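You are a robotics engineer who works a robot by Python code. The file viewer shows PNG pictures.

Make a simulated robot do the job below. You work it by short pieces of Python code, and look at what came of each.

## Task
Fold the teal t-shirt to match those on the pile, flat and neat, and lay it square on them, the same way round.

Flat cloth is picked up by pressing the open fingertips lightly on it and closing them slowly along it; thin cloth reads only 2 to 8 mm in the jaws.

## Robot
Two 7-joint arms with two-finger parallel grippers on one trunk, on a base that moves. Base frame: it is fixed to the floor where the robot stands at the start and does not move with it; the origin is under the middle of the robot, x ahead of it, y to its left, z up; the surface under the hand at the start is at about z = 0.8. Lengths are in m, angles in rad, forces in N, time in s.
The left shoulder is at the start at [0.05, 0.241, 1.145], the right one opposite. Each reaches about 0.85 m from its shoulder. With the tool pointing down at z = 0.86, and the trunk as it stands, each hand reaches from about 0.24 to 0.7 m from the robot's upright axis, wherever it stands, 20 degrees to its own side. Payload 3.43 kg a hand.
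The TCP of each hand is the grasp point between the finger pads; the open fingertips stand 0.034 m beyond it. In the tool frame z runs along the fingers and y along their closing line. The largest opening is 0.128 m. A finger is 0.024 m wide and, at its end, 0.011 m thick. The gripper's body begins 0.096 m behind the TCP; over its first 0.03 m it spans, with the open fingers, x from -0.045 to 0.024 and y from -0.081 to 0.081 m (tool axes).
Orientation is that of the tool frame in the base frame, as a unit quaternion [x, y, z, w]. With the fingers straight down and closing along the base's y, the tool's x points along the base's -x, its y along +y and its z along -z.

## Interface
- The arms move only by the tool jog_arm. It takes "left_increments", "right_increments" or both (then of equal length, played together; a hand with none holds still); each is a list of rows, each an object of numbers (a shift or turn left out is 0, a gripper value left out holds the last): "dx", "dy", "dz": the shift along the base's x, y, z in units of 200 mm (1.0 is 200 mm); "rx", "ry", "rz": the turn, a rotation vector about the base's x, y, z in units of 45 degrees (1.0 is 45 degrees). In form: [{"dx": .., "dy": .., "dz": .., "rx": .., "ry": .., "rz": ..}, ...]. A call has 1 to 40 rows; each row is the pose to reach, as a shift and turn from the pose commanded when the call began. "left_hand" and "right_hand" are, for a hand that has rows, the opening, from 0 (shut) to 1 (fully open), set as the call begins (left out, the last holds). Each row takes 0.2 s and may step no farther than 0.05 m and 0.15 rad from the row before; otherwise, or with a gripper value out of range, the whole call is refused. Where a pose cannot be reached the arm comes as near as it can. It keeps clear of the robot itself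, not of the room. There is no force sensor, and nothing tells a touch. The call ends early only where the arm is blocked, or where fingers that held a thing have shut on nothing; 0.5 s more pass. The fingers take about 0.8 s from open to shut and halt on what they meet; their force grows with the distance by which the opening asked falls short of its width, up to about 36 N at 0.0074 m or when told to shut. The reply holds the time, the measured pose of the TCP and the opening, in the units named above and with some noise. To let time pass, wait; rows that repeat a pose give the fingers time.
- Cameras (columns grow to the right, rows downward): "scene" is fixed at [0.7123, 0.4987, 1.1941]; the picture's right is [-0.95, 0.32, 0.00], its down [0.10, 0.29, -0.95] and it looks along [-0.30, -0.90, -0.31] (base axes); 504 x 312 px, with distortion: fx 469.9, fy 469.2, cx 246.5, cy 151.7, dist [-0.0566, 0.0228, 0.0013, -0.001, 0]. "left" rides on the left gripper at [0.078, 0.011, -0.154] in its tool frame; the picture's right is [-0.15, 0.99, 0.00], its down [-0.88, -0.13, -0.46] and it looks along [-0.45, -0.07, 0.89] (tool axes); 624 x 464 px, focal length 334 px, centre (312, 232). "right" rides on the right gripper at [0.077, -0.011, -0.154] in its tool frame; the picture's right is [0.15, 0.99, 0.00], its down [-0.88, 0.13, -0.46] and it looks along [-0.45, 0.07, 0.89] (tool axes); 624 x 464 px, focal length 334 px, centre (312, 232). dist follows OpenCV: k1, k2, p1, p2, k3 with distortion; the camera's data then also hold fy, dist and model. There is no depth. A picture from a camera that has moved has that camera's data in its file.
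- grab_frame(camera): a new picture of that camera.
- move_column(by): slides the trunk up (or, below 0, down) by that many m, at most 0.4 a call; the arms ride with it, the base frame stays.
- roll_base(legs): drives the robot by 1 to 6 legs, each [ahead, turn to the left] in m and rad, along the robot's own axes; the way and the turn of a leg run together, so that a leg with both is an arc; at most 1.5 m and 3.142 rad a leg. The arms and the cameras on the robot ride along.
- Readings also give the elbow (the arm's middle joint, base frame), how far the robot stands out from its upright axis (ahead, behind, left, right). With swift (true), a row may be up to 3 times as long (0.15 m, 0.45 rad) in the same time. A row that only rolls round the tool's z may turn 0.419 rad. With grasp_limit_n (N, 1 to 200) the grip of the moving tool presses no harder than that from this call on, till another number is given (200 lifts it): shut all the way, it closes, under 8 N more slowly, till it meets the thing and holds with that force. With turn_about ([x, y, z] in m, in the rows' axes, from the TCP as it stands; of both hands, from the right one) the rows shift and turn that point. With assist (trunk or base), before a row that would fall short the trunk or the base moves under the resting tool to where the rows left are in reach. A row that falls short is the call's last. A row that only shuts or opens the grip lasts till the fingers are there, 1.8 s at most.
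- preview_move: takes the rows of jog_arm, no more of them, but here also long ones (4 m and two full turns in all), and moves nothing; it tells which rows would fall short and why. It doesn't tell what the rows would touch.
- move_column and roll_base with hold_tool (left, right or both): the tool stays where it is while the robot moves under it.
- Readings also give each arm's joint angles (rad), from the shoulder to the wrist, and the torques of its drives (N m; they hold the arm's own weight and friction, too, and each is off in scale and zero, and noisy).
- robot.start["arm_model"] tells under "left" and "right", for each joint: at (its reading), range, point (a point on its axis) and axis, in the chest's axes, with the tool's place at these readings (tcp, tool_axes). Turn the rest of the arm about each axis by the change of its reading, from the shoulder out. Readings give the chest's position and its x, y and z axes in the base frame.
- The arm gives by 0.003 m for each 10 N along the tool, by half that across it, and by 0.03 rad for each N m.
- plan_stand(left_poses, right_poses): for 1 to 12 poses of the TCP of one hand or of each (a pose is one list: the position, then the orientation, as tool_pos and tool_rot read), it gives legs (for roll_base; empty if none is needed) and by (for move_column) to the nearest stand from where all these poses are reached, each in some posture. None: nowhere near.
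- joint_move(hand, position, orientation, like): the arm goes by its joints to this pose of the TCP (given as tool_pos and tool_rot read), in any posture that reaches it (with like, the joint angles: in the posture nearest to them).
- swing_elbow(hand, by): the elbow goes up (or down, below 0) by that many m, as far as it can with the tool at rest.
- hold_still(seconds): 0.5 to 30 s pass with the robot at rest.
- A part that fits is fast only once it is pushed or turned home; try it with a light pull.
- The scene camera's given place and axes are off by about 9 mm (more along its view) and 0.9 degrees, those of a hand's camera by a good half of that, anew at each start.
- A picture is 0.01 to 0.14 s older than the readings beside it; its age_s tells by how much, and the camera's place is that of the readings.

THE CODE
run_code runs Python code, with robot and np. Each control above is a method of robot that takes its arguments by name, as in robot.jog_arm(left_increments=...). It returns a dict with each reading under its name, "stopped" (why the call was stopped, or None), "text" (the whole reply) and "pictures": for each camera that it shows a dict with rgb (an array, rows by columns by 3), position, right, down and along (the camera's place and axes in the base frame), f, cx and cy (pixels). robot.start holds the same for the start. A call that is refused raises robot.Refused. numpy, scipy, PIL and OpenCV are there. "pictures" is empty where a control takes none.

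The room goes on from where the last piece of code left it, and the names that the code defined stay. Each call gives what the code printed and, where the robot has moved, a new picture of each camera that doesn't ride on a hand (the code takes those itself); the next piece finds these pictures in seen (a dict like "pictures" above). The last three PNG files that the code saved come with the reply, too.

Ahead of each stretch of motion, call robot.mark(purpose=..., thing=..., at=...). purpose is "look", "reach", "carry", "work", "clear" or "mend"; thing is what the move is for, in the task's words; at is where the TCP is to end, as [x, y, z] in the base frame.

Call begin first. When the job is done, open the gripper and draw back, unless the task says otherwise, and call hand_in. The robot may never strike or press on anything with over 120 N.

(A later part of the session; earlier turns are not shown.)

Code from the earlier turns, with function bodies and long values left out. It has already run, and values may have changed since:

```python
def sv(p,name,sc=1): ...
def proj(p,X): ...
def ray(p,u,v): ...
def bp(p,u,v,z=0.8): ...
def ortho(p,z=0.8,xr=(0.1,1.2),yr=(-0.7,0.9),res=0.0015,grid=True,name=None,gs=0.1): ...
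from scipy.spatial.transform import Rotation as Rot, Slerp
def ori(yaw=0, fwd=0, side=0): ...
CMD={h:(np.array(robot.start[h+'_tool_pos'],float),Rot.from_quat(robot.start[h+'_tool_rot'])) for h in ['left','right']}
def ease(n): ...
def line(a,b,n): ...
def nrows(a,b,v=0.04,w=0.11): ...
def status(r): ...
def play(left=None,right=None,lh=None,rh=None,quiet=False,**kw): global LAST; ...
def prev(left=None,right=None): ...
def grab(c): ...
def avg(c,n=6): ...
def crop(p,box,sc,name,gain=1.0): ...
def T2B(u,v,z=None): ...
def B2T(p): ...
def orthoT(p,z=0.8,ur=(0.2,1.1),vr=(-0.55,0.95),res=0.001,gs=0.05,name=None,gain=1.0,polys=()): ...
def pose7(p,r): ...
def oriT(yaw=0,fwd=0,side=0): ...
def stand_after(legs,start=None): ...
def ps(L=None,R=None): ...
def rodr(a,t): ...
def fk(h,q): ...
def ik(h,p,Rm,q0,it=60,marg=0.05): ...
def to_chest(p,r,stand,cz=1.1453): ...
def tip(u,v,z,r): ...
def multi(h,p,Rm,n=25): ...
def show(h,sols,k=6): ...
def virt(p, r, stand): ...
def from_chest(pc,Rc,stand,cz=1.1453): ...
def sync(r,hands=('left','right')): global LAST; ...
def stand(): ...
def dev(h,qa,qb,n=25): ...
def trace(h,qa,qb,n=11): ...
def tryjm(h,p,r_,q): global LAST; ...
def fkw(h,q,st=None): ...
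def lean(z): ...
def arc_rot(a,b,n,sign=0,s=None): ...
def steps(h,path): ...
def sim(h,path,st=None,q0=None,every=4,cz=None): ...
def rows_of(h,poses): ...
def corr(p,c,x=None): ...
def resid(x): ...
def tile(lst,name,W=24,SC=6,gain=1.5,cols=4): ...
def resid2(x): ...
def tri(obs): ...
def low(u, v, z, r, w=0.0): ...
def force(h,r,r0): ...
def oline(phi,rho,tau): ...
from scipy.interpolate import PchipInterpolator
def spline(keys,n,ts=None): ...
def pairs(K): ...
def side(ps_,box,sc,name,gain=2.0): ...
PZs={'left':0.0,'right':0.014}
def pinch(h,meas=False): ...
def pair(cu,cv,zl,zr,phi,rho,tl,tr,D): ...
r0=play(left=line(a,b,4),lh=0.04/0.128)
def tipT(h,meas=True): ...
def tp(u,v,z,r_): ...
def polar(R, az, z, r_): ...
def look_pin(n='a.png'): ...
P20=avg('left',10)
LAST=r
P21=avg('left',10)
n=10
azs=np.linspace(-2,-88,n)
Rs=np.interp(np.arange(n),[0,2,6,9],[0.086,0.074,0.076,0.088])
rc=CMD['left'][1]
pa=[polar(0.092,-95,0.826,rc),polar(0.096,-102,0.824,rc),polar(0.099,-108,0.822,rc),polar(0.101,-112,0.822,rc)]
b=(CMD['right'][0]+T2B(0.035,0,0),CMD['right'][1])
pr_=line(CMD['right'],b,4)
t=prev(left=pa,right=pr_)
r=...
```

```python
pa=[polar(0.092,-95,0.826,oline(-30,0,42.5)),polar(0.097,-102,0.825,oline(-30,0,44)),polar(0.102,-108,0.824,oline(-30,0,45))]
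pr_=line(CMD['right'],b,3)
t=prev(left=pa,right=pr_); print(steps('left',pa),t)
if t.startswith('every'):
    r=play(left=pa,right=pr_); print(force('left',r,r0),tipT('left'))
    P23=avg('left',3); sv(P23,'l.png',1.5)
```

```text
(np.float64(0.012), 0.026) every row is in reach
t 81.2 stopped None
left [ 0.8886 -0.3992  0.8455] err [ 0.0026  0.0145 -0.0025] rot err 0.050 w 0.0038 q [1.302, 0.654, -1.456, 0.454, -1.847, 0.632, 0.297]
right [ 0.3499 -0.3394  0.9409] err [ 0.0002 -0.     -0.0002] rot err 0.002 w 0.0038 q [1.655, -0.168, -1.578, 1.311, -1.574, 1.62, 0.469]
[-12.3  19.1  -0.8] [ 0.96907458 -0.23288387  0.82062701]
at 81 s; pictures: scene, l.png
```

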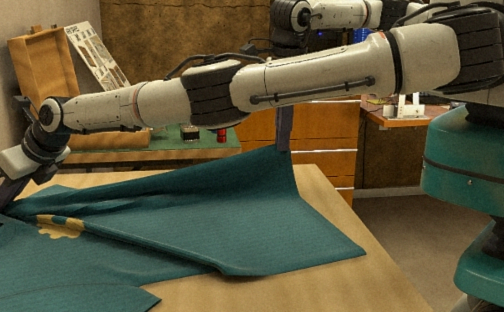

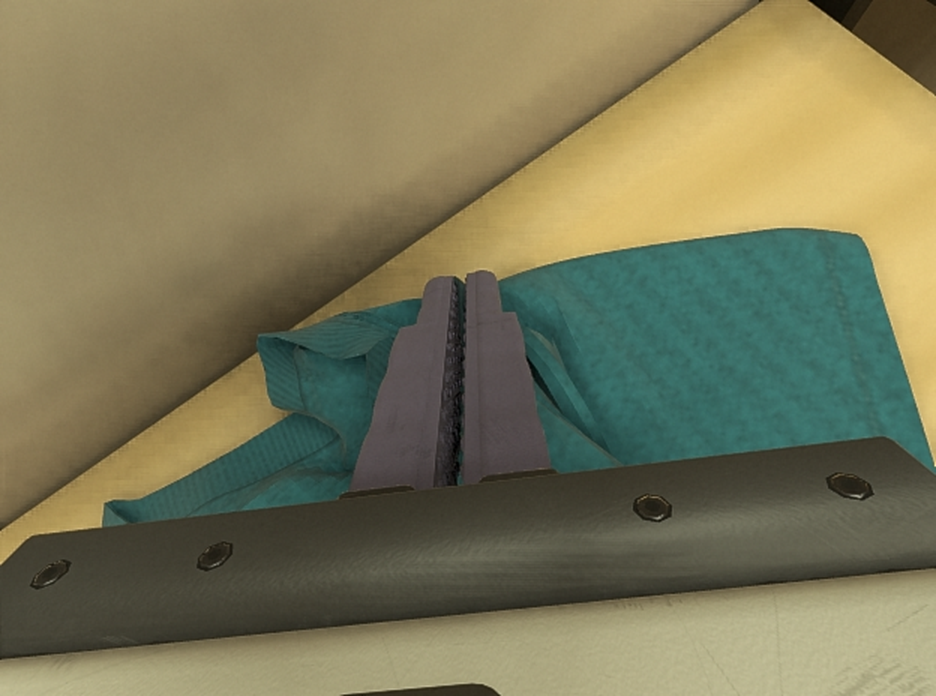

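```python
n=11
azs=np.linspace(-100,0,n); Rs=np.interp(np.arange(n),[0,2,7,10],[0.09,0.07,0.07,0.074])
pa=[polar(R_,az,z_,oline(-30+33*t,0,45-20*t)) for R_,az,t,z_ in zip(Rs,azs,np.linspace(0.05,1,n),np.interp(np.arange(n),[0,7,10],[0.826,0.828,0.816]))]
def rpose(u,v,z): 
    r_=CMD['right'][1]; return (T2B(u,v,z)-r_.apply([0,0,PZs['right']]),r_)
pr_=line(CMD['right'],rpose(0.292,-0.20,0.90),n); t=prev(left=pa,right=pr_); print(steps('left',pa),t)
if t.startswith('every'):
    robot.mark(purpose='mend',thing='the teal t-shirt: unhook the snagged shoulder with a fingertip',at=[float(x) for x in low(0.947,-0.152,0.803,oline(0,0,30))])
    r=play(left=pa,right=pr_); print(force('left',r,r0))
    r=play(left=[CMD['left']],lh=0.025/0.128,quiet=True)
    rT=oline(0,0,30)
    pa=line(CMD['left'],tp(0.872,-0.152,0.855,oline(2,0,27)),3); pa+=line(pa[-1],(low(0.915,-0.152,0.845,rT),rT),4)
    r=play(left=pa); rFree=r
    P24=look_pin(); sv(P24,'l.png',1.5)
```

```text
(np.float64(0.018), 0.064) every row is in reach
t 84.7 stopped None
left [ 0.8048 -0.3125  0.8475] err [-0.0001 -0.0004  0.0007] rot err 0.003 w 0.0038 q [1.405, 0.894, -1.578, 1.042, -2.004, 1.213, 1.187]
right [ 0.2485 -0.2505  0.9142] err [-0.0001  0.0001  0.0003] rot err 0.000 w 0.0038 q [1.627, -0.049, -1.604, 1.888, -1.588, 1.6, 0.929]
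[1.8 0.5 1.2]
t 87.2 stopped None
left [ 0.8524 -0.3208  0.8805] err [-0.0001 -0.0002  0.0004] rot err 0.006 w 0.0248 q [1.447, 0.843, -1.559, 0.864, -2.026, 1.154, 1.016]
right [ 0.2484 -0.2504  0.9143] err [-0.0002  0.0002  0.0004] rot err 0.002 w 0.0038 q [1.627, -0.049, -1.604, 1.888, -1.588, 1.6, 0.929]
at 87 s; pictures: scene, a.png, l.png
```

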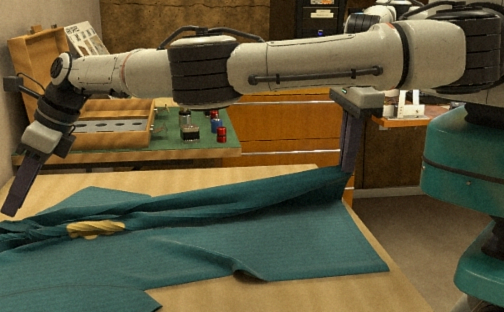

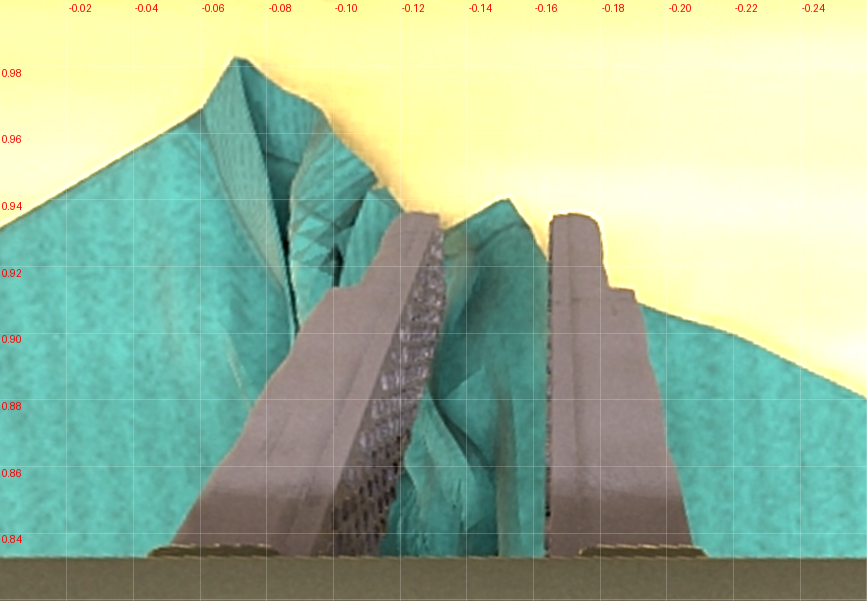

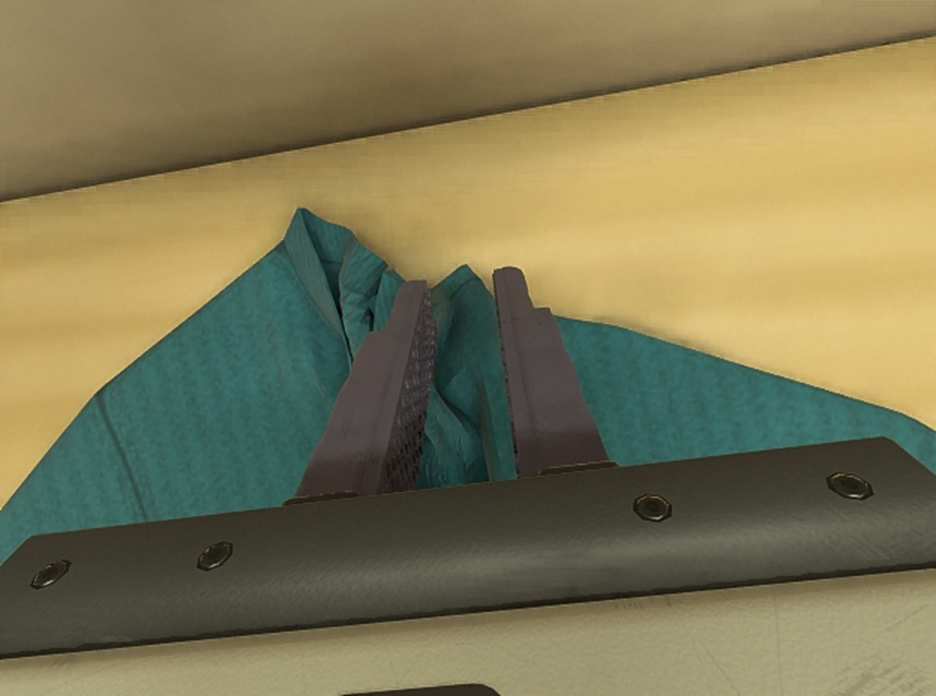

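```python
rT=oline(0,0,37); VP=-0.1575
a=(low(0.958,VP,0.812,rT),rT); t=prev(left=line(CMD['left'],a,4)+[(low(0.958,VP,0.798,rT),rT)]); print(t)
rFree=play(left=line(CMD['left'],a,5),lh=0)
def step_to(u,v,z,r_=None,n=2,h='left',ref=None):
    r_=CMD[h][1] if r_ is None else r_
    r=play(**{h:line(CMD[h],(low(u,v,z,r_),r_),n)},quiet=True)
    tt=tipT(h); X=Rot.from_quat(r[h+'_tool_rot']).apply([1,0,0])
    print('cmd',(u,v,z),'tip',np.round(tt[:2],4),'low z %.4f'%(tt[2]-0.0114*abs(X[2])),'F',force(h,r,rFree if ref is None else ref),'Fr',force('right',r,rFree),r['stopped'] or '')
    return r
step_to(0.958,VP,0.7985,n=3)
for u in [0.954,0.950,0.946,0.942]: step_to(u,VP,0.7985)
P25=look_pin(); sv(P25,'l.png',1.5)
```

```text
every row is in reach
t 88.7 stopped None
left [ 0.8898 -0.3332  0.8467] err [-0.0005  0.0003  0.0007] rot err 0.004 w 0.0 q [1.363, 0.726, -1.574, 0.627, -2.093, 0.942, 1.009]
right [ 0.2484 -0.2504  0.9143] err [-0.0002  0.0002  0.0004] rot err 0.002 w 0.0038 q [1.627, -0.049, -1.604, 1.888, -1.588, 1.6, 0.927]
cmd (0.958, -0.1575, 0.7985) tip [ 0.9576 -0.1577] low z 0.8007 F [-1.2  0.8  2.9] Fr [ 0.1 -0.2  0. ] 
cmd (0.954, -0.1575, 0.7985) tip [ 0.955  -0.1571] low z 0.8006 F [ 2.8 -0.5  2.9] Fr [ 0.1  0.1 -0.2] 
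cmd (0.95, -0.1575, 0.7985) tip [ 0.9516 -0.1572] low z 0.8005 F [3.  0.2 2.9] Fr [-0.3 -0.3  0.2] 
cmd (0.946, -0.1575, 0.7985) tip [ 0.9474 -0.1573] low z 0.8006 F [ 3.1 -0.   3.6] Fr [ 0.1 -0.5  0.2] 
cmd (0.942, -0.1575, 0.7985) tip [ 0.9444 -0.1576] low z 0.8007 F [ 6.7 -0.7  3.3] Fr [ 0.1 -0.2  0.1]
at 92 s; pictures: scene, a.png, l.png
```

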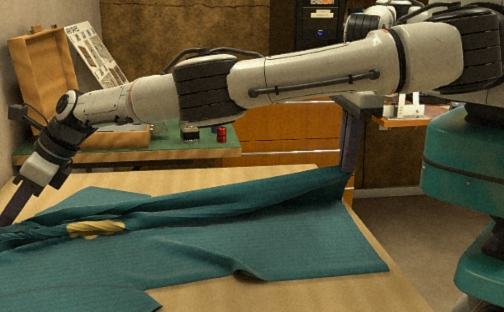

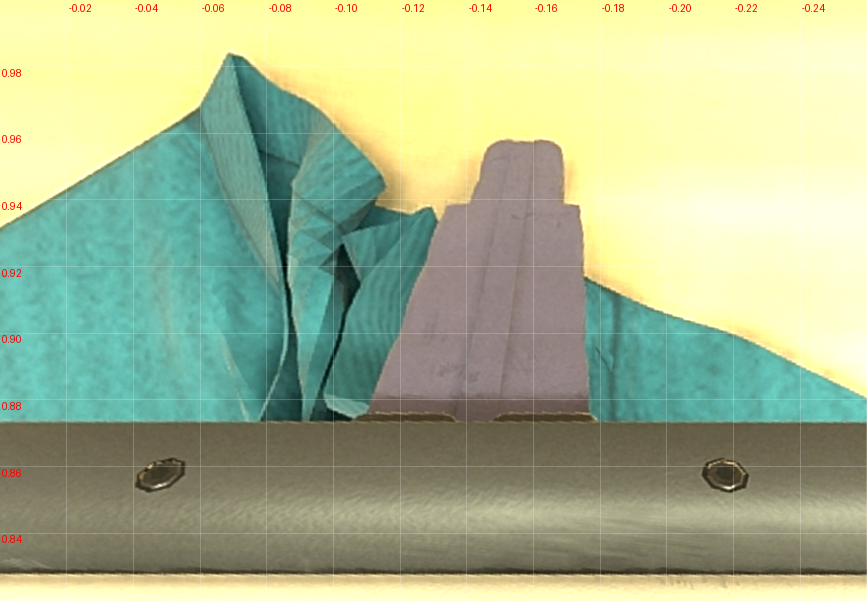

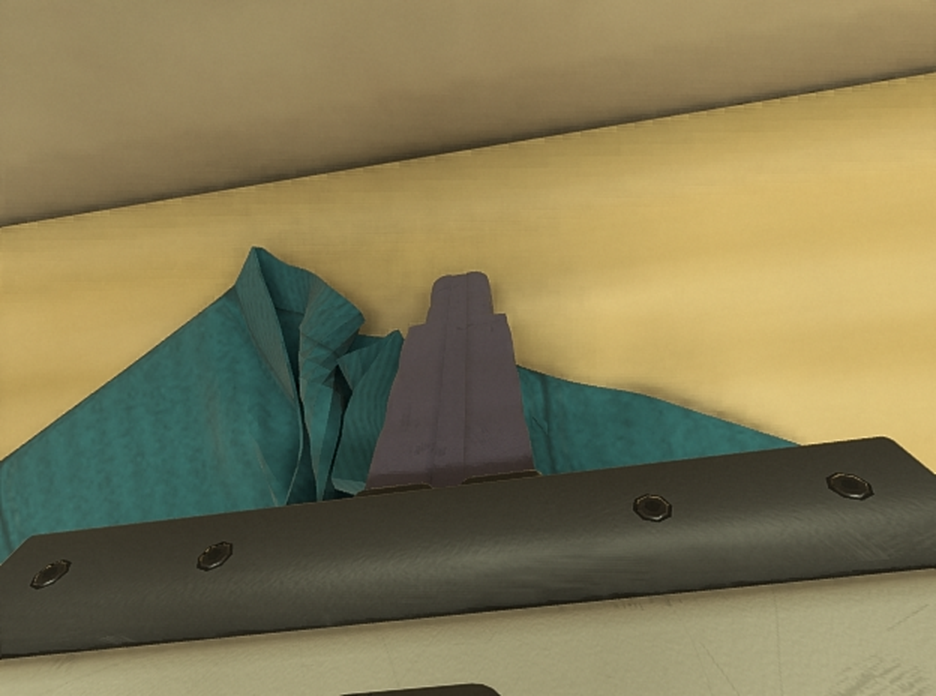

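```python
for u in [0.939,0.936,0.933,0.930,0.927,0.924]:
    r=step_to(u,VP,0.7985); F=force('left',r,rFree)
    if F[0]>24 or r['stopped']: break
P26=look_pin(); sv(P26,'l.png',1.5)
```

```text
cmd (0.939, -0.1575, 0.7985) tip [ 0.9421 -0.1574] low z 0.8015 F [ 7.8 -1.   2.9] Fr [-0.2 -0.3  0.2] 
cmd (0.936, -0.1575, 0.7985) tip [ 0.9398 -0.1575] low z 0.8021 F [ 9.3 -1.   3.9] Fr [-0.1  0.1  0.3] 
cmd (0.933, -0.1575, 0.7985) tip [ 0.9367 -0.1574] low z 0.8030 F [10.3 -1.7  4.9] Fr [-0.  -0.1 -0. ] 
cmd (0.93, -0.1575, 0.7985) tip [ 0.935  -0.1575] low z 0.8035 F [ 9.6 -1.   5.1] Fr [ 0.3 -0.1 -0.3] 
cmd (0.927, -0.1575, 0.7985) tip [ 0.9331 -0.1575] low z 0.8039 F [13.7 -2.2  5.5] Fr [-0.  -0.1 -0.1] 
cmd (0.924, -0.1575, 0.7985) tip [ 0.9273 -0.1576] low z 0.8044 F [ 6.6 -0.7  8.3] Fr [-0.2  0.1  0. ]
at 96 s; pictures: scene, a.png, l.png
```

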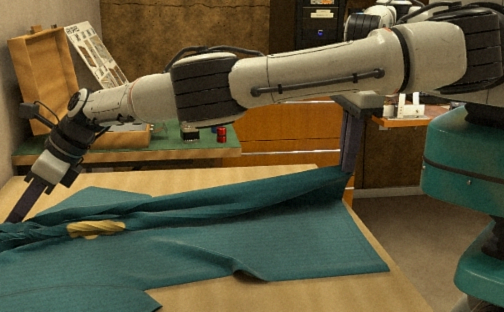

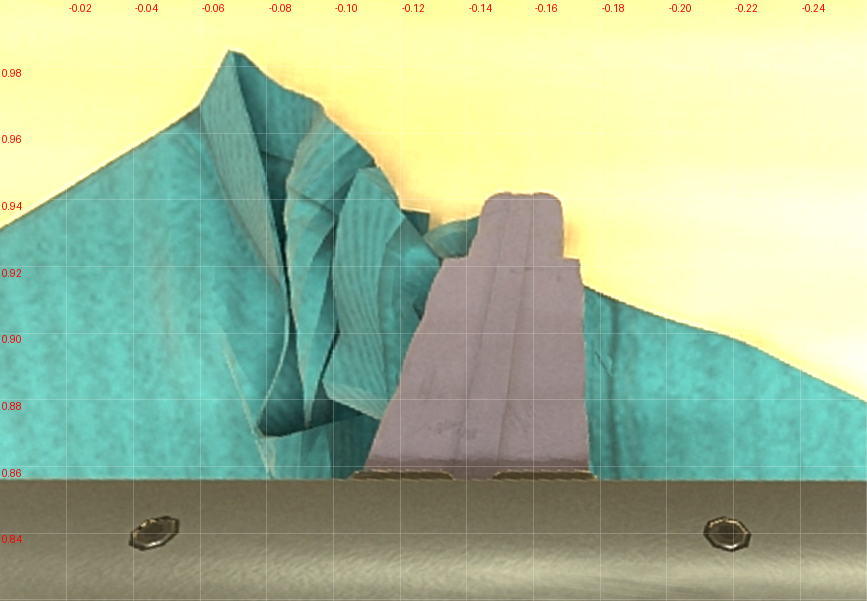

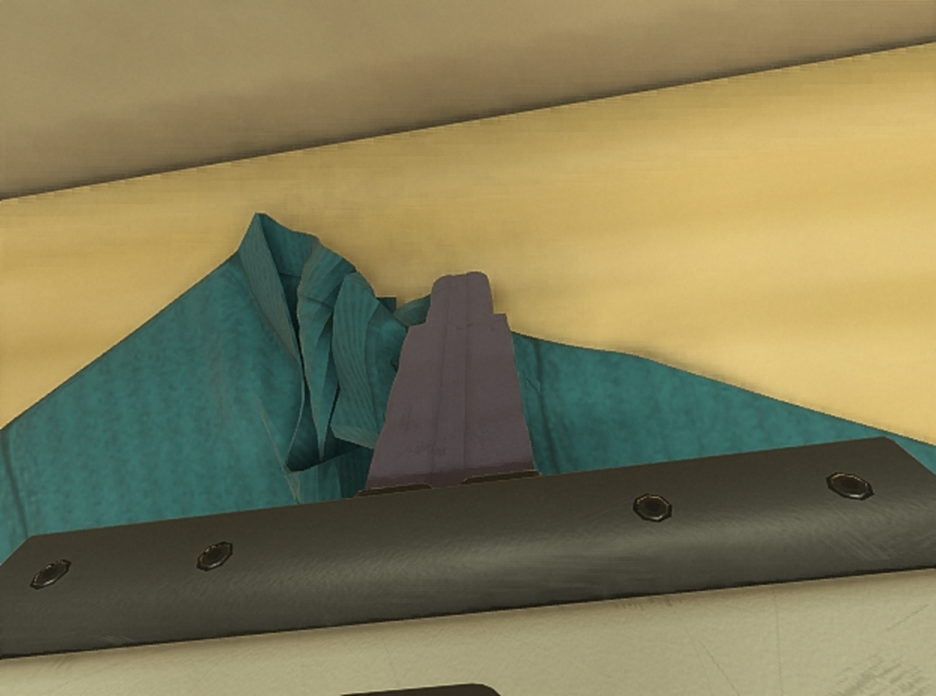

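```python
r=play(left=line(CMD['left'],(low(0.915,-0.152,0.835,oline(0,0,33)),oline(0,0,33)),4)+[(low(0.915,-0.152,0.84,oline(0,0,33)),oline(0,0,33))],quiet=True)
r=play(left=[CMD['left']],lh=0.03/0.128)
P27=look_pin(); sv(P27,'l.png',1.5)
```

```text
t 98.1 stopped None
left [ 0.8512 -0.3195  0.8751] err [0.0002 0.0008 0.0004] rot err 0.004 w 0.03 q [1.424, 0.883, -1.566, 0.958, -2.098, 1.121, 1.107]
right [ 0.2484 -0.2505  0.9143] err [-0.0002  0.0001  0.0004] rot err 0.000 w 0.0038 q [1.627, -0.049, -1.604, 1.888, -1.587, 1.6, 0.929]
at 98 s; pictures: scene, a.png, l.png
```

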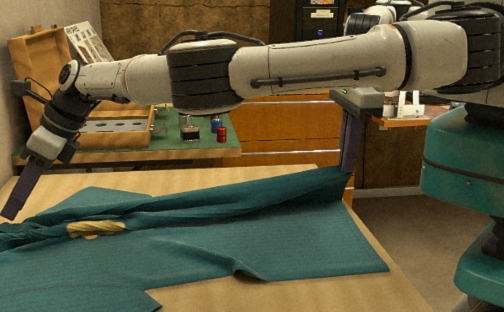

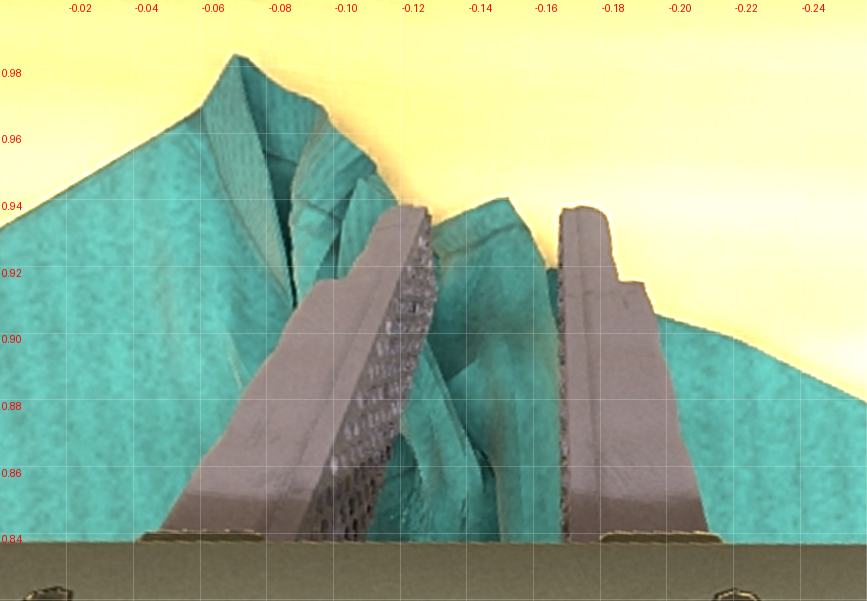

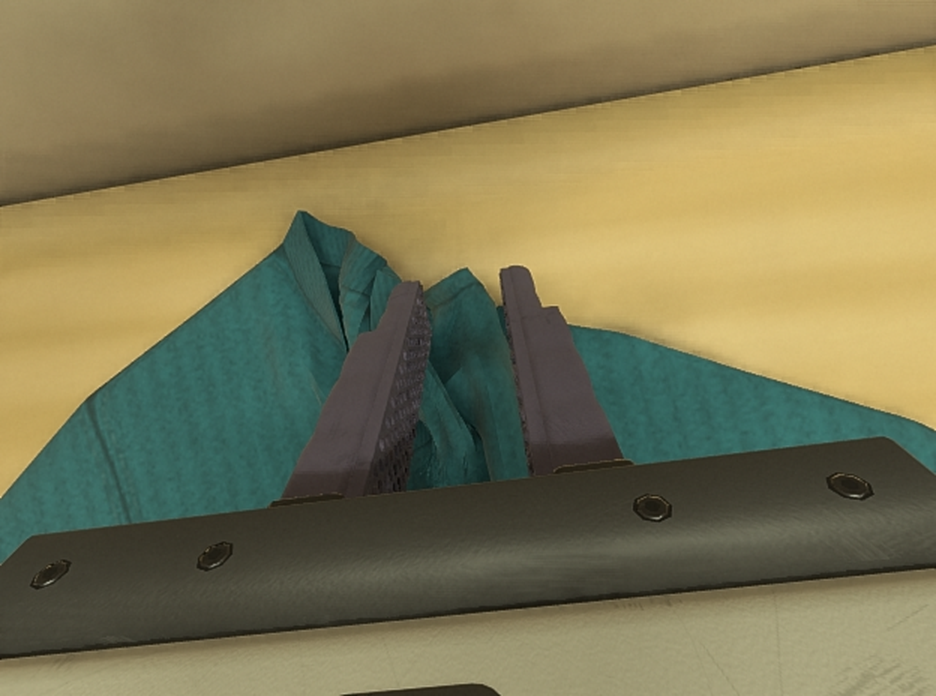

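```python
rT=oline(0,0,34)
rFree=play(left=line(CMD['left'],(low(0.947,-0.1525,0.812,rT),rT),4),quiet=True)
step_to(0.947,-0.1525,0.7988,n=3)
r=play(left=[CMD['left']],lh=0,grasp_limit_n=7.5); print(force('left',r,rFree))
P28=look_pin('a.png')
r=play(left=[CMD['left']]*3,lh=0,grasp_limit_n=200,quiet=True); print(r['left_width'])
step_to(0.947,-0.1525,0.806,n=2); print(LAST['left_width'])
step_to(0.947,-0.1525,0.816,n=2); print(LAST['left_width'])
P29=look_pin('b.png')
```

```text
cmd (0.947, -0.1525, 0.7988) tip [ 0.9467 -0.1525] low z 0.8006 F [-2.   1.3  4.9] Fr [0.1 0.4 0.6] 
t 103.0 stopped None
left [ 0.8808 -0.3268  0.8351] err [-0.001  -0.      0.0017] rot err 0.007 w 0.0022 q [1.346, 0.737, -1.552, 0.639, -2.063, 0.969, 0.986]
right [ 0.2482 -0.2505  0.9143] err [-0.0004  0.0001  0.0004] rot err 0.000 w 0.0038 q [1.627, -0.049, -1.604, 1.888, -1.588, 1.6, 0.929]
[-0.6 -0.3  3.5]
0.0019
cmd (0.947, -0.1525, 0.806) tip [ 0.9464 -0.1527] low z 0.8018 F [ 0.3 -0.8 -6.5] Fr [ 0.1  0.4 -0.7] 
0.0019
cmd (0.947, -0.1525, 0.816) tip [ 0.9481 -0.1527] low z 0.8084 F [  3.1  -2.1 -16.2] Fr [ 0.1 -0.1  0.1] 
0.0019
at 105 s; pictures: scene, a.png, b.png
```

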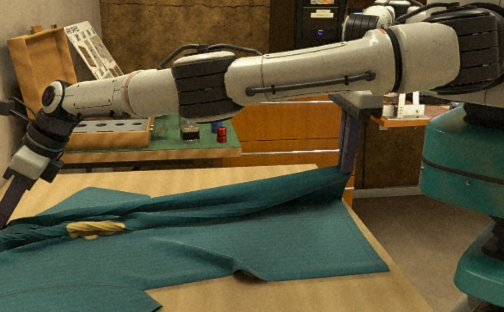

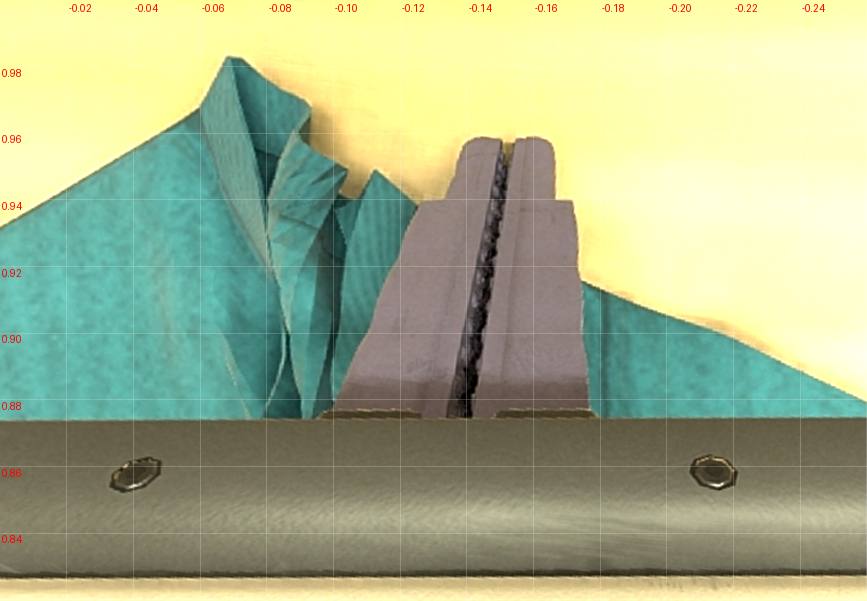

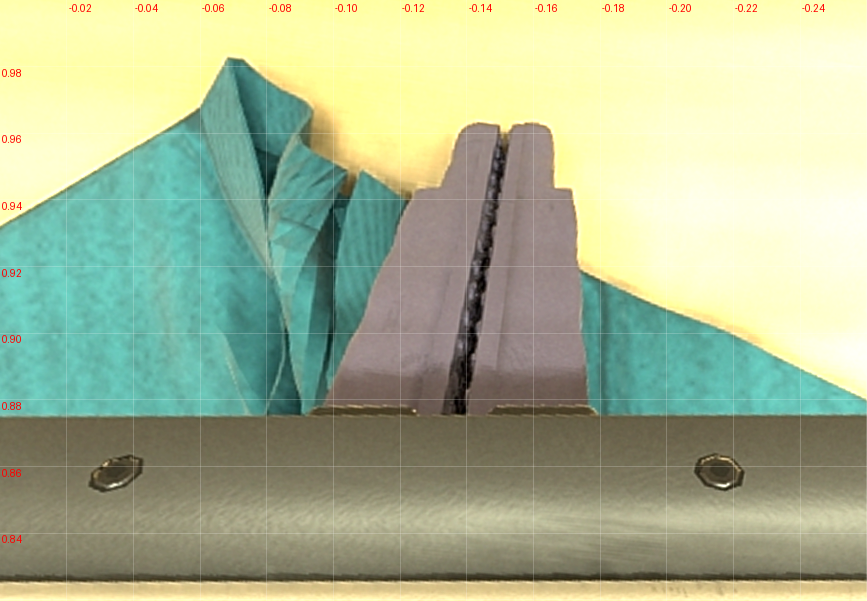

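```python
for z in [0.826,0.836,0.846,0.856]:
    r=step_to(0.947,-0.1525,z,n=3); F=force('left',r,rFree); print('   w',r['left_width'],r['left_joint torques'])
    if r['stopped'] or F[2]>-8 or F[2]<-55: break
if r['stopped']: sync(r)
P30=look_pin('b.png'); sv(P30,'l.png',1.5)
```

```text
cmd (0.947, -0.1525, 0.826) tip [ 0.9494 -0.152 ] low z 0.8110 F [  5.7  -2.6 -25.9] Fr [-0.1  0.1 -0.1] 
   w 0.0019 [28.78, 3.26, 6.96, -1.72, -2.34, -1.12, -0.06]
cmd (0.947, -0.1525, 0.836) tip [ 0.95   -0.1512] low z 0.8134 F [  8.9  -4.5 -37.5] Fr [-0.5 -0.3  0.1] 
   w 0.0019 [34.79, 4.42, 8.65, -2.02, -3.26, -1.22, -0.1]
cmd (0.947, -0.1525, 0.846) tip [ 0.9502 -0.1505] low z 0.8171 F [  9.8  -5.3 -46.6] Fr [ 0.1  0.8 -0.8] 
   w 0.0019 [40.11, 5.25, 10.14, -2.11, -3.98, -1.78, -0.13]
t 108.5 stopped stopped in row 3 (left hand): the held thing left the tool; the commanded pose is now the measured one
left [ 0.8841 -0.326   0.8881] err [ 0.0023  0.0008 -0.0025] rot err 0.004 w 0.0 q [1.44, 0.791, -1.539, 0.728, -2.068, 1.077, 0.967]
right [ 0.249  -0.2511  0.9129] err [ 0.0004 -0.0005 -0.001 ] rot err 0.004 w 0.0038 q [1.625, -0.047, -1.607, 1.888, -1.588, 1.599, 0.927]
time: 108.5
left_tool_pos: [0.8841, -0.326, 0.8881]
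left_tool_rot: [0.952, -0.09, 0.292, 0.029]
left_width: 0.0
left_joint angles: [1.44, 0.791, -1.539, 0.728, -2.068, 1.077, 0.967]
left_joint torques: [14.74, -0.1, 3.95, -0.83, -0.16, -0.41, -0.05]
left_elbow: [0.576, -0.059, 1.118]
right_tool_pos: [0.249, -0.2511, 0.9129]
right_tool_rot: [0.998, -0.031, -0.004, 0.05]
right_width: 0.0038
right_joint angles: [1.625, -0.047, -1.607, 1.888, -1.588, 1.599, 0.927]
right_joint torques: [10.17, 0.18, 8.47, -0.22, 0.39, 0.33, -0.11]
right_elbow: [0.04, -0.442, 1.164]
left joints allow a turn about the tool's z of: [4.014, -2.094]
trunk travel left (down, up): [-0.319, 0.082]
robot x, y, heading: [0.0468, -0.0282, -1.071]
stands out: [0.69, 0.28, 0.62, 0.29]
chest position: [0.0505, -0.0295, 1.1475]
chest axes: [[0.4814, -0.8765, -0.0014], [0.8765, 0.4814, -0.0012], [0.0017, -0.0007, 1.0]]
stopped in row 3 (left hand): the held thing left the tool; the commanded pose is now the measured one
cmd (0.947, -0.1525, 0.856) tip [ 0.9491 -0.1513] low z 0.8536 F [0.3 1.7 0.1] Fr [ 0.3 -1.1 -0.7] stopped in row 3 (left hand): the held thing left the tool; the commanded pose is now the measured one
   w 0.0 [14.74, -0.1, 3.95, -0.83, -0.16, -0.41, -0.05]
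at 109 s; pictures: scene, b.png, l.png
```

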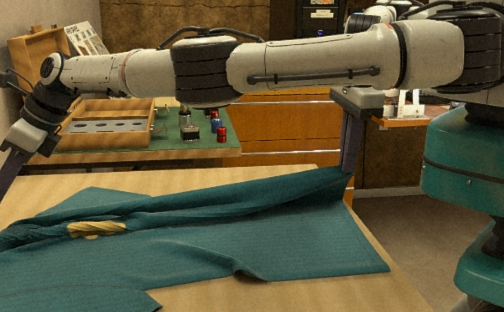

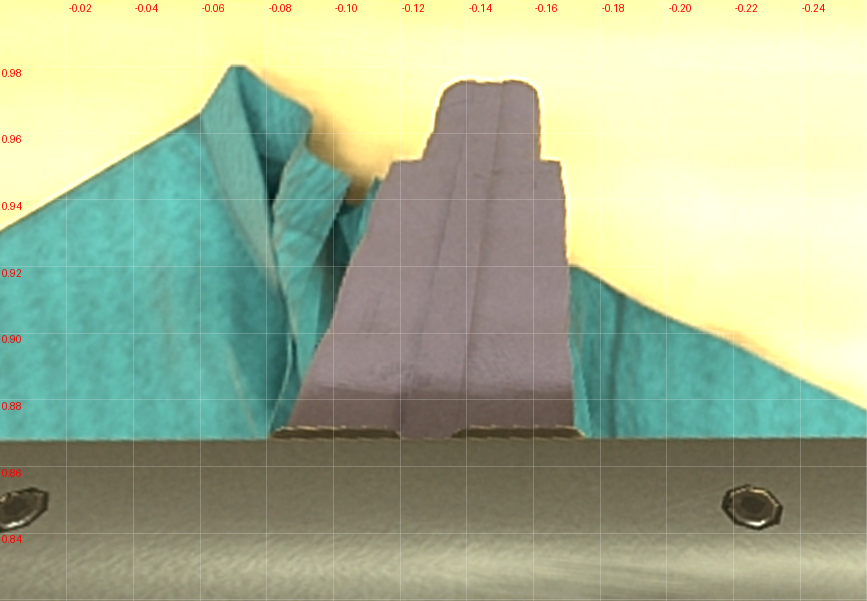

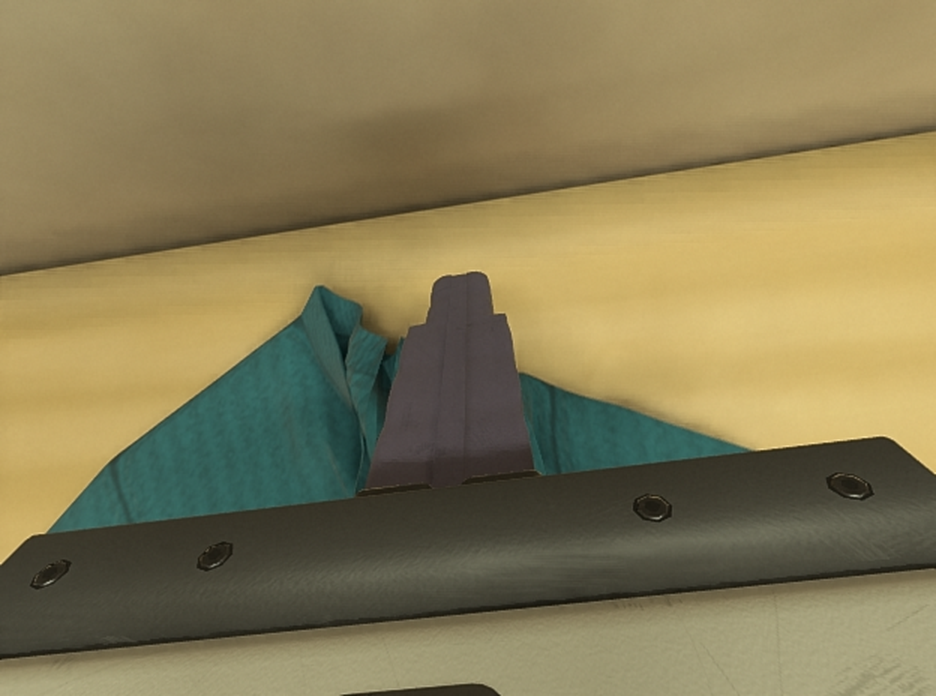

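```python
rFree=LAST
b=(CMD['right'][0]+T2B(-0.012,-0.02,0.03),CMD['right'][1])
r=play(left=[CMD['left']]*4,right=line(CMD['right'],b,4),lh=0.04/0.128); print(force('right',r,rFree),pinch('right',1))
P31=look_pin('b.png'); sv(P31,'l.png',1.5)
```

```text
t 110.3 stopped None
left [ 0.8832 -0.3259  0.8891] err [-0.0009  0.0001  0.001 ] rot err 0.003 w 0.04 q [1.442, 0.787, -1.539, 0.721, -2.065, 1.079, 0.962]
right [ 0.2329 -0.2682  0.9439] err [-0.0005  0.0002  0.001 ] rot err 0.006 w 0.0038 q [1.672, 0.033, -1.543, 1.941, -1.529, 1.641, 0.899]
[ 1.4  2.5 -0.4] [ 0.27999245 -0.22021803  0.92997007]
at 110 s; pictures: scene, b.png, l.png
```

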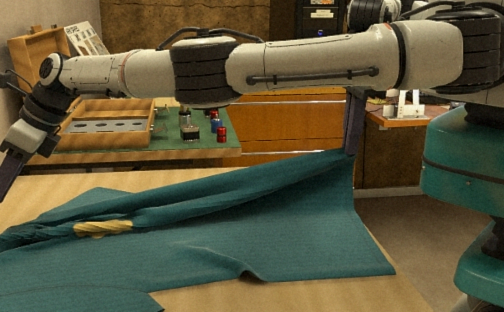

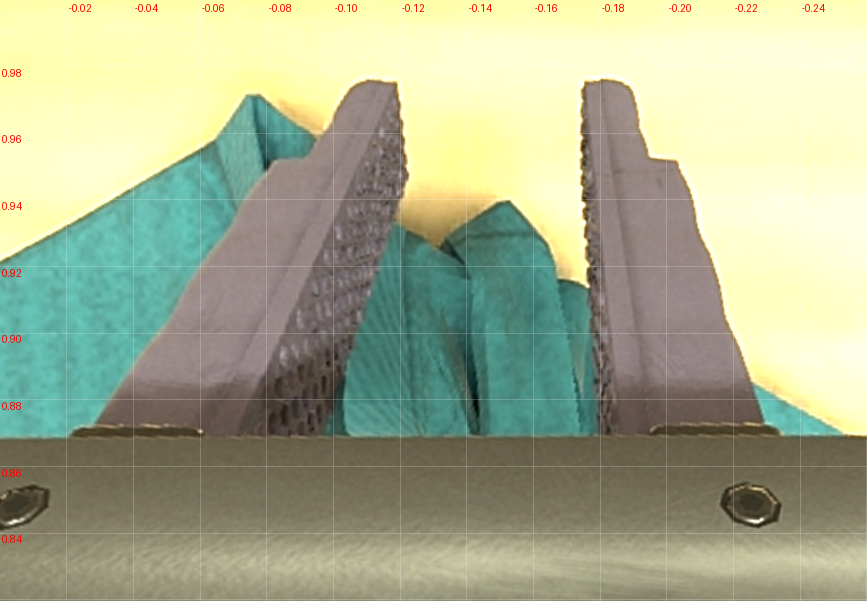

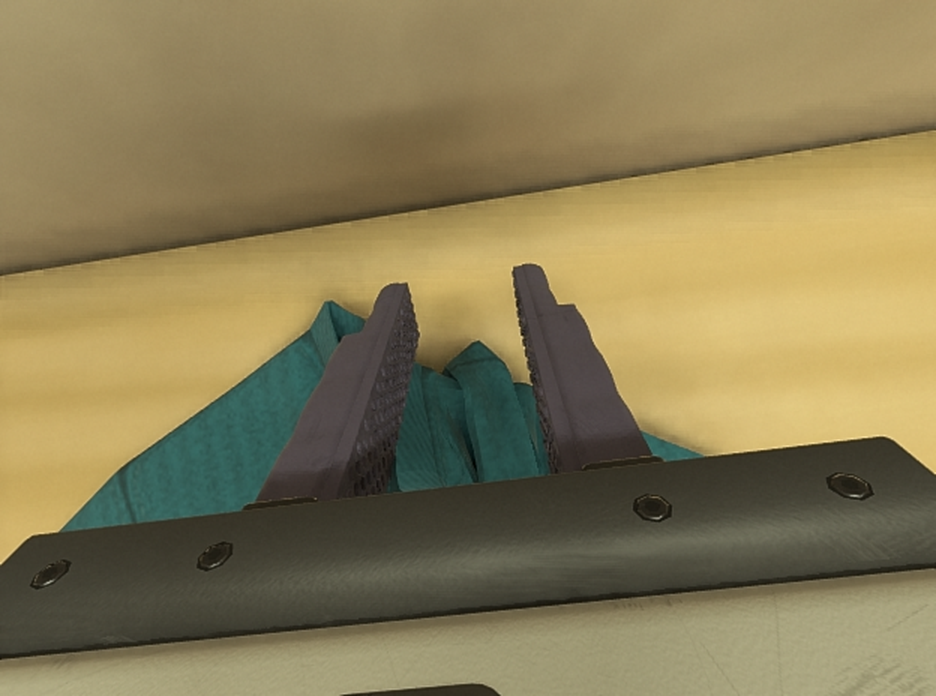

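```python
rT=oline(0,0,38)
pa=line(CMD['left'],(low(0.905,-0.155,0.83,rT),rT),4); pa+=line(pa[-1],(low(0.905,-0.155,0.8035,rT),rT),3)
b=rpose(0.29,-0.20,0.88); pr_=line(CMD['right'],b,7)
r=play(left=pa,right=pr_); print(force('left',r,rFree))
r=play(left=[CMD['left']],lh=0,grasp_limit_n=7.5)
a=(low(0.905,-0.155,0.811,rT),rT); r=play(left=line(CMD['left'],a,2),quiet=True); rFree=r
r=play(left=[CMD['left']]*3,lh=0,grasp_limit_n=200)
def pin_tip(p):
    # farthest cloth point in a window round the snag
    im=np.array(orthoT(corr(p,'left'),z=0.802,ur=(0.90,0.96),vr=(-0.17,-0.135),res=0.0003,gs=0)).astype(int)
    m=(im[...,1]>im[...,0]+5); ys,xs=np.nonzero(m); 
    if len(ys)==0: return None
    i=ys<=ys.min()+1; return round(0.96-ys.min()*0.0003,4), round(-0.135-xs[i].mean()*0.0003,4)
for u in [0.893,0.881,0.871,0.861,0.851,0.843]:
    r=step_to(u,-0.155,0.811,n=3); F=force('left',r,rFree); p=avg('left',2); print('   w',r['left_width'],r['left_joint torques'],pin_tip(p))
    if r['stopped'] or F[0]>42: break
if r['stopped']: sync(r)
P32=look_pin('b.png'); sv(P32,'l.png',1.5)
```

```text
t 112.4 stopped None
left [ 0.8368 -0.3209  0.8396] err [-0.0014 -0.0001  0.0023] rot err 0.005 w 0.04 q [1.344, 0.902, -1.602, 1.08, -2.264, 1.063, 1.321]
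right [ 0.2456 -0.2493  0.8941] err [-0.0011  0.001   0.0002] rot err 0.005 w 0.0038 q [1.595, -0.049, -1.648, 1.897, -1.63, 1.571, 0.939]
[ 2.  -2.5  0.6]
t 115.3 stopped None
left [ 0.8369 -0.3203  0.8392] err [-0.0013  0.0005  0.0019] rot err 0.007 w 0.0043 q [1.344, 0.899, -1.6, 1.079, -2.264, 1.066, 1.319]
right [ 0.2457 -0.2494  0.8945] err [-0.001   0.0009  0.0006] rot err 0.005 w 0.0038 q [1.595, -0.047, -1.646, 1.897, -1.628, 1.573, 0.939]
t 117.0 stopped None
left [ 0.8379 -0.3208  0.846 ] err [-0.0003  0.      0.0012] rot err 0.006 w 0.0038 q [1.356, 0.902, -1.597, 1.082, -2.258, 1.082, 1.309]
right [ 0.246  -0.2496  0.8943] err [-0.0007  0.0007  0.0004] rot err 0.004 w 0.0038 q [1.597, -0.047, -1.646, 1.897, -1.628, 1.573, 0.939]
cmd (0.893, -0.155, 0.811) tip [ 0.8976 -0.1528] low z 0.8108 F [10.  -0.  -2.3] Fr [-0.1  0.2  0.6] 
   w 0.0038 [13.04, -1.53, 5.67, 2.67, 0.91, -0.03, 0.04] (np.float64(0.9393), np.float64(-0.1517))
cmd (0.881, -0.155, 0.811) tip [ 0.8921 -0.1507] low z 0.8092 F [24.2 -1.9 -5.3] Fr [-0.3 -0.3  0.4] 
   w 0.0038 [10.93, -4.0, 5.64, 6.74, 2.66, 0.53, 0.06] (np.float64(0.9384), np.float64(-0.1526))
cmd (0.871, -0.155, 0.811) tip [ 0.8823 -0.1508] low z 0.8092 F [24.4 -1.  -5.1] Fr [-0.4 -0.3  0.4] 
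   w 0.0038 [10.9, -4.9, 6.04, 6.84, 3.07, 0.5, -0.02] (np.float64(0.9291), np.float64(-0.1522))
cmd (0.861, -0.155, 0.811) tip [ 0.8733 -0.1508] low z 0.8088 F [26.1 -1.1 -5.5] Fr [-0.5 -0.4  0.5] 
   w 0.0038 [10.6, -5.32, 5.81, 7.69, 2.98, 0.45, 0.09] (np.float64(0.9204), np.float64(-0.1521))
cmd (0.851, -0.155, 0.811) tip [ 0.8628 -0.1511] low z 0.8091 F [25.7 -1.2 -6.7] Fr [-0.4  0.1  0.3] 
   w 0.0038 [11.45, -5.11, 6.11, 7.5, 3.17, 0.25, -0.04] (np.float64(0.9096), np.float64(-0.1519))
cmd (0.843, -0.155, 0.811) tip [ 0.855  -0.1508] low z 0.8092 F [25.8 -1.4 -6.8] Fr [-0.8 -0.   0.4] 
   w 0.0038 [11.13, -4.98, 6.5, 7.56, 3.14, 0.24, -0.01] (np.float64(0.9018), np.float64(-0.1519))
at 123 s; pictures: scene, b.png, l.png
```

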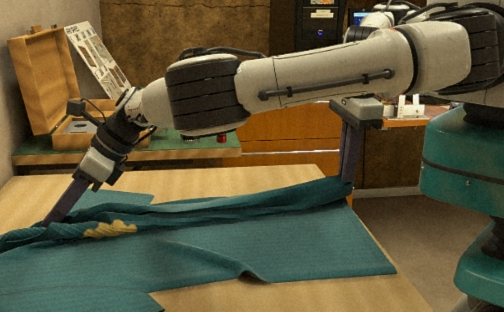

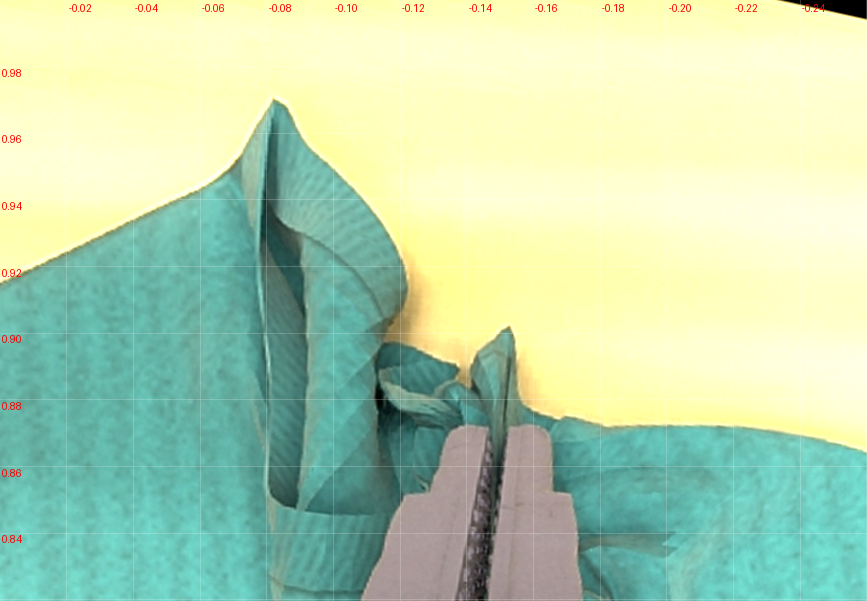

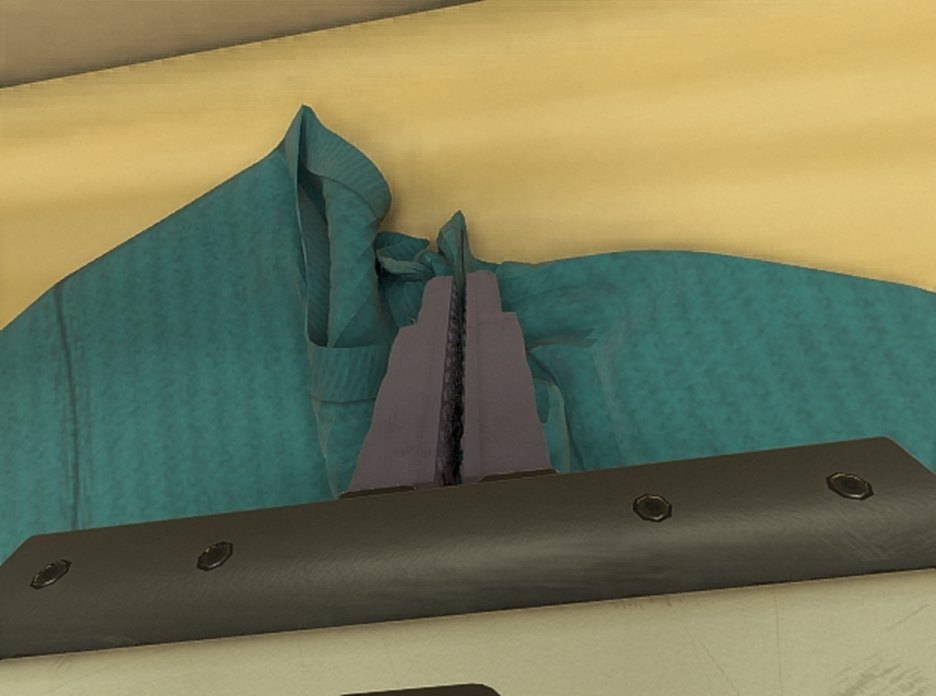

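```python
def rposeP(u,v,z,phi,rho=0):
    r_=oline(phi,rho,0); return (T2B(u,v,z)-r_.apply([0,0,PZs['right']]),r_)
pr0=pinch('right'); print(pr0)
#        Su     Sv    yaw tau  Hu    Hv    Hz   phi rho
KD=np.array([[0.843,-0.155,0,38,pr0[0],pr0[1],pr0[2],7.5,5.7],
    [0.70,-0.18,8,31,0.20,-0.35,0.99,19,5],
    [0.55,-0.205,10,23,0.10,-0.46,1.05,30,5],
    [0.40,-0.235,10,15,0.0,-0.55,1.06,38,5],
    [0.215,-0.268,10,8,-0.135,-0.635,1.06,46,5]])
fD=PchipInterpolator(-KD[:,0],KD)
def dragpose(u):
    k=fD(-u); r_=oline(k[2],0,k[3]); return (low(k[0],k[1],0.812,r_),r_), rposeP(*k[4:])
us=np.linspace(0.83,0.215,40); A=[dragpose(u) for u in us]
print(steps('left',[a[0] for a in A]),steps('right',[a[1] for a in A]))
t=prev(left=[a[0] for a in A],right=[a[1] for a in A]); print(t)
def drag(u0,u1,n):
    A=[dragpose(u0+(u1-u0)*s) for s in ease(n)]
    r=play(left=[a[0] for a in A],right=[a[1] for a in A],quiet=True)
    e=B2T(np.array(r['left_tool_pos'])-CMD['left'][0]); print('u',u1,'err',np.round(e,4),'w',r['left_width'],r['right_width'],r['left_joint torques'],np.round(tipT('left'),4))
    return r,e
if t.startswith('every'):
    robot.mark(purpose='mend',thing='the teal t-shirt: slide its snagged shoulder off the near edge of the table',at=[float(x) for x in A[-1][0][0]])
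    r,e=drag(0.843,0.68,13)
    sv(avg('left',2),'l.png',1.5); sv(avg('right',2),'r.png',1.0)
```

```text
[ 0.29 -0.2   0.88]
(np.float64(0.016), 0.024) (np.float64(0.025), 0.023)
every row is in reach
u 0.68 err [ 0.0118  0.0052 -0.0019] w 0.0038 0.0038 [10.37, -8.38, 7.27, 9.28, 3.99, -1.54, 0.04] [ 0.6927 -0.1777  0.8163]
at 127 s; pictures: scene, l.png, r.png
```

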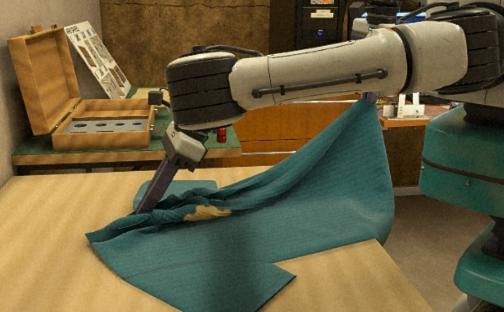

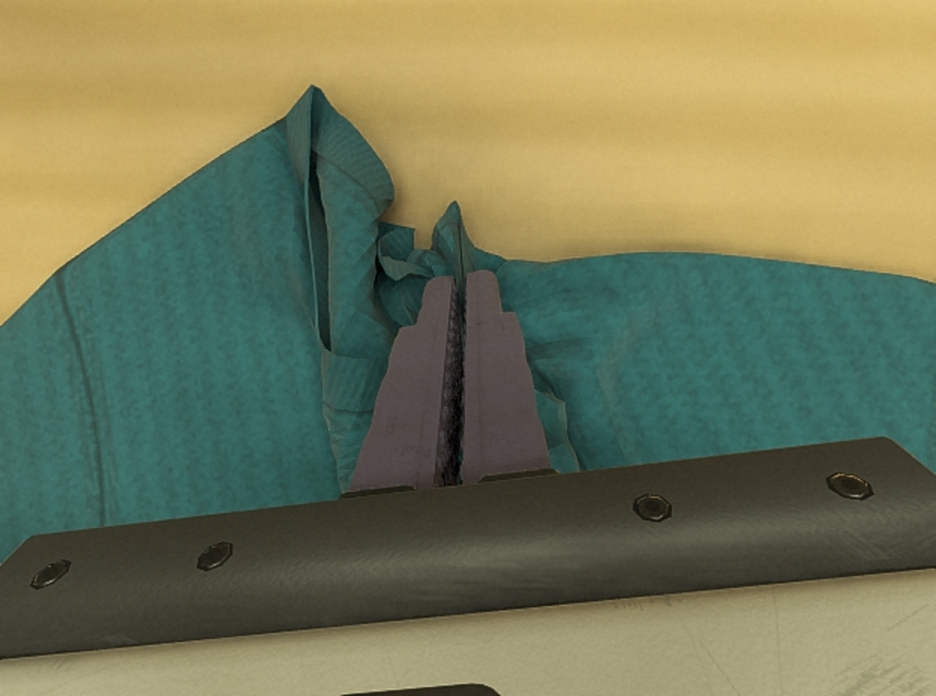

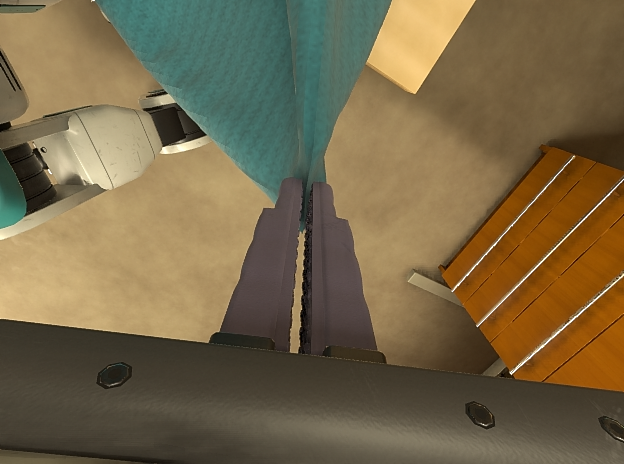

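```python
ucur=0.68
for u1 in [0.52,0.36]:
    r,e=drag(ucur,u1,12); ucur=u1
    if r['stopped'] or np.linalg.norm(e)<0.004: break
sv(avg('left',2),'l.png',1.5); sv(avg('right',2),'r.png',1.0)
```

```text
u 0.52 err [ 0.0117  0.0033 -0.0013] w 0.0038 0.0038 [8.99, -9.33, 7.69, 8.4, 3.95, -3.42, 0.01] [ 0.5329 -0.2068  0.8154]
u 0.36 err [ 0.0122  0.0026 -0.0014] w 0.0038 0.0038 [8.5, -10.48, 9.5, 6.66, 2.64, -5.19, 0.05] [ 0.3737 -0.2394  0.8136]
at 133 s; pictures: scene, l.png, r.png
```

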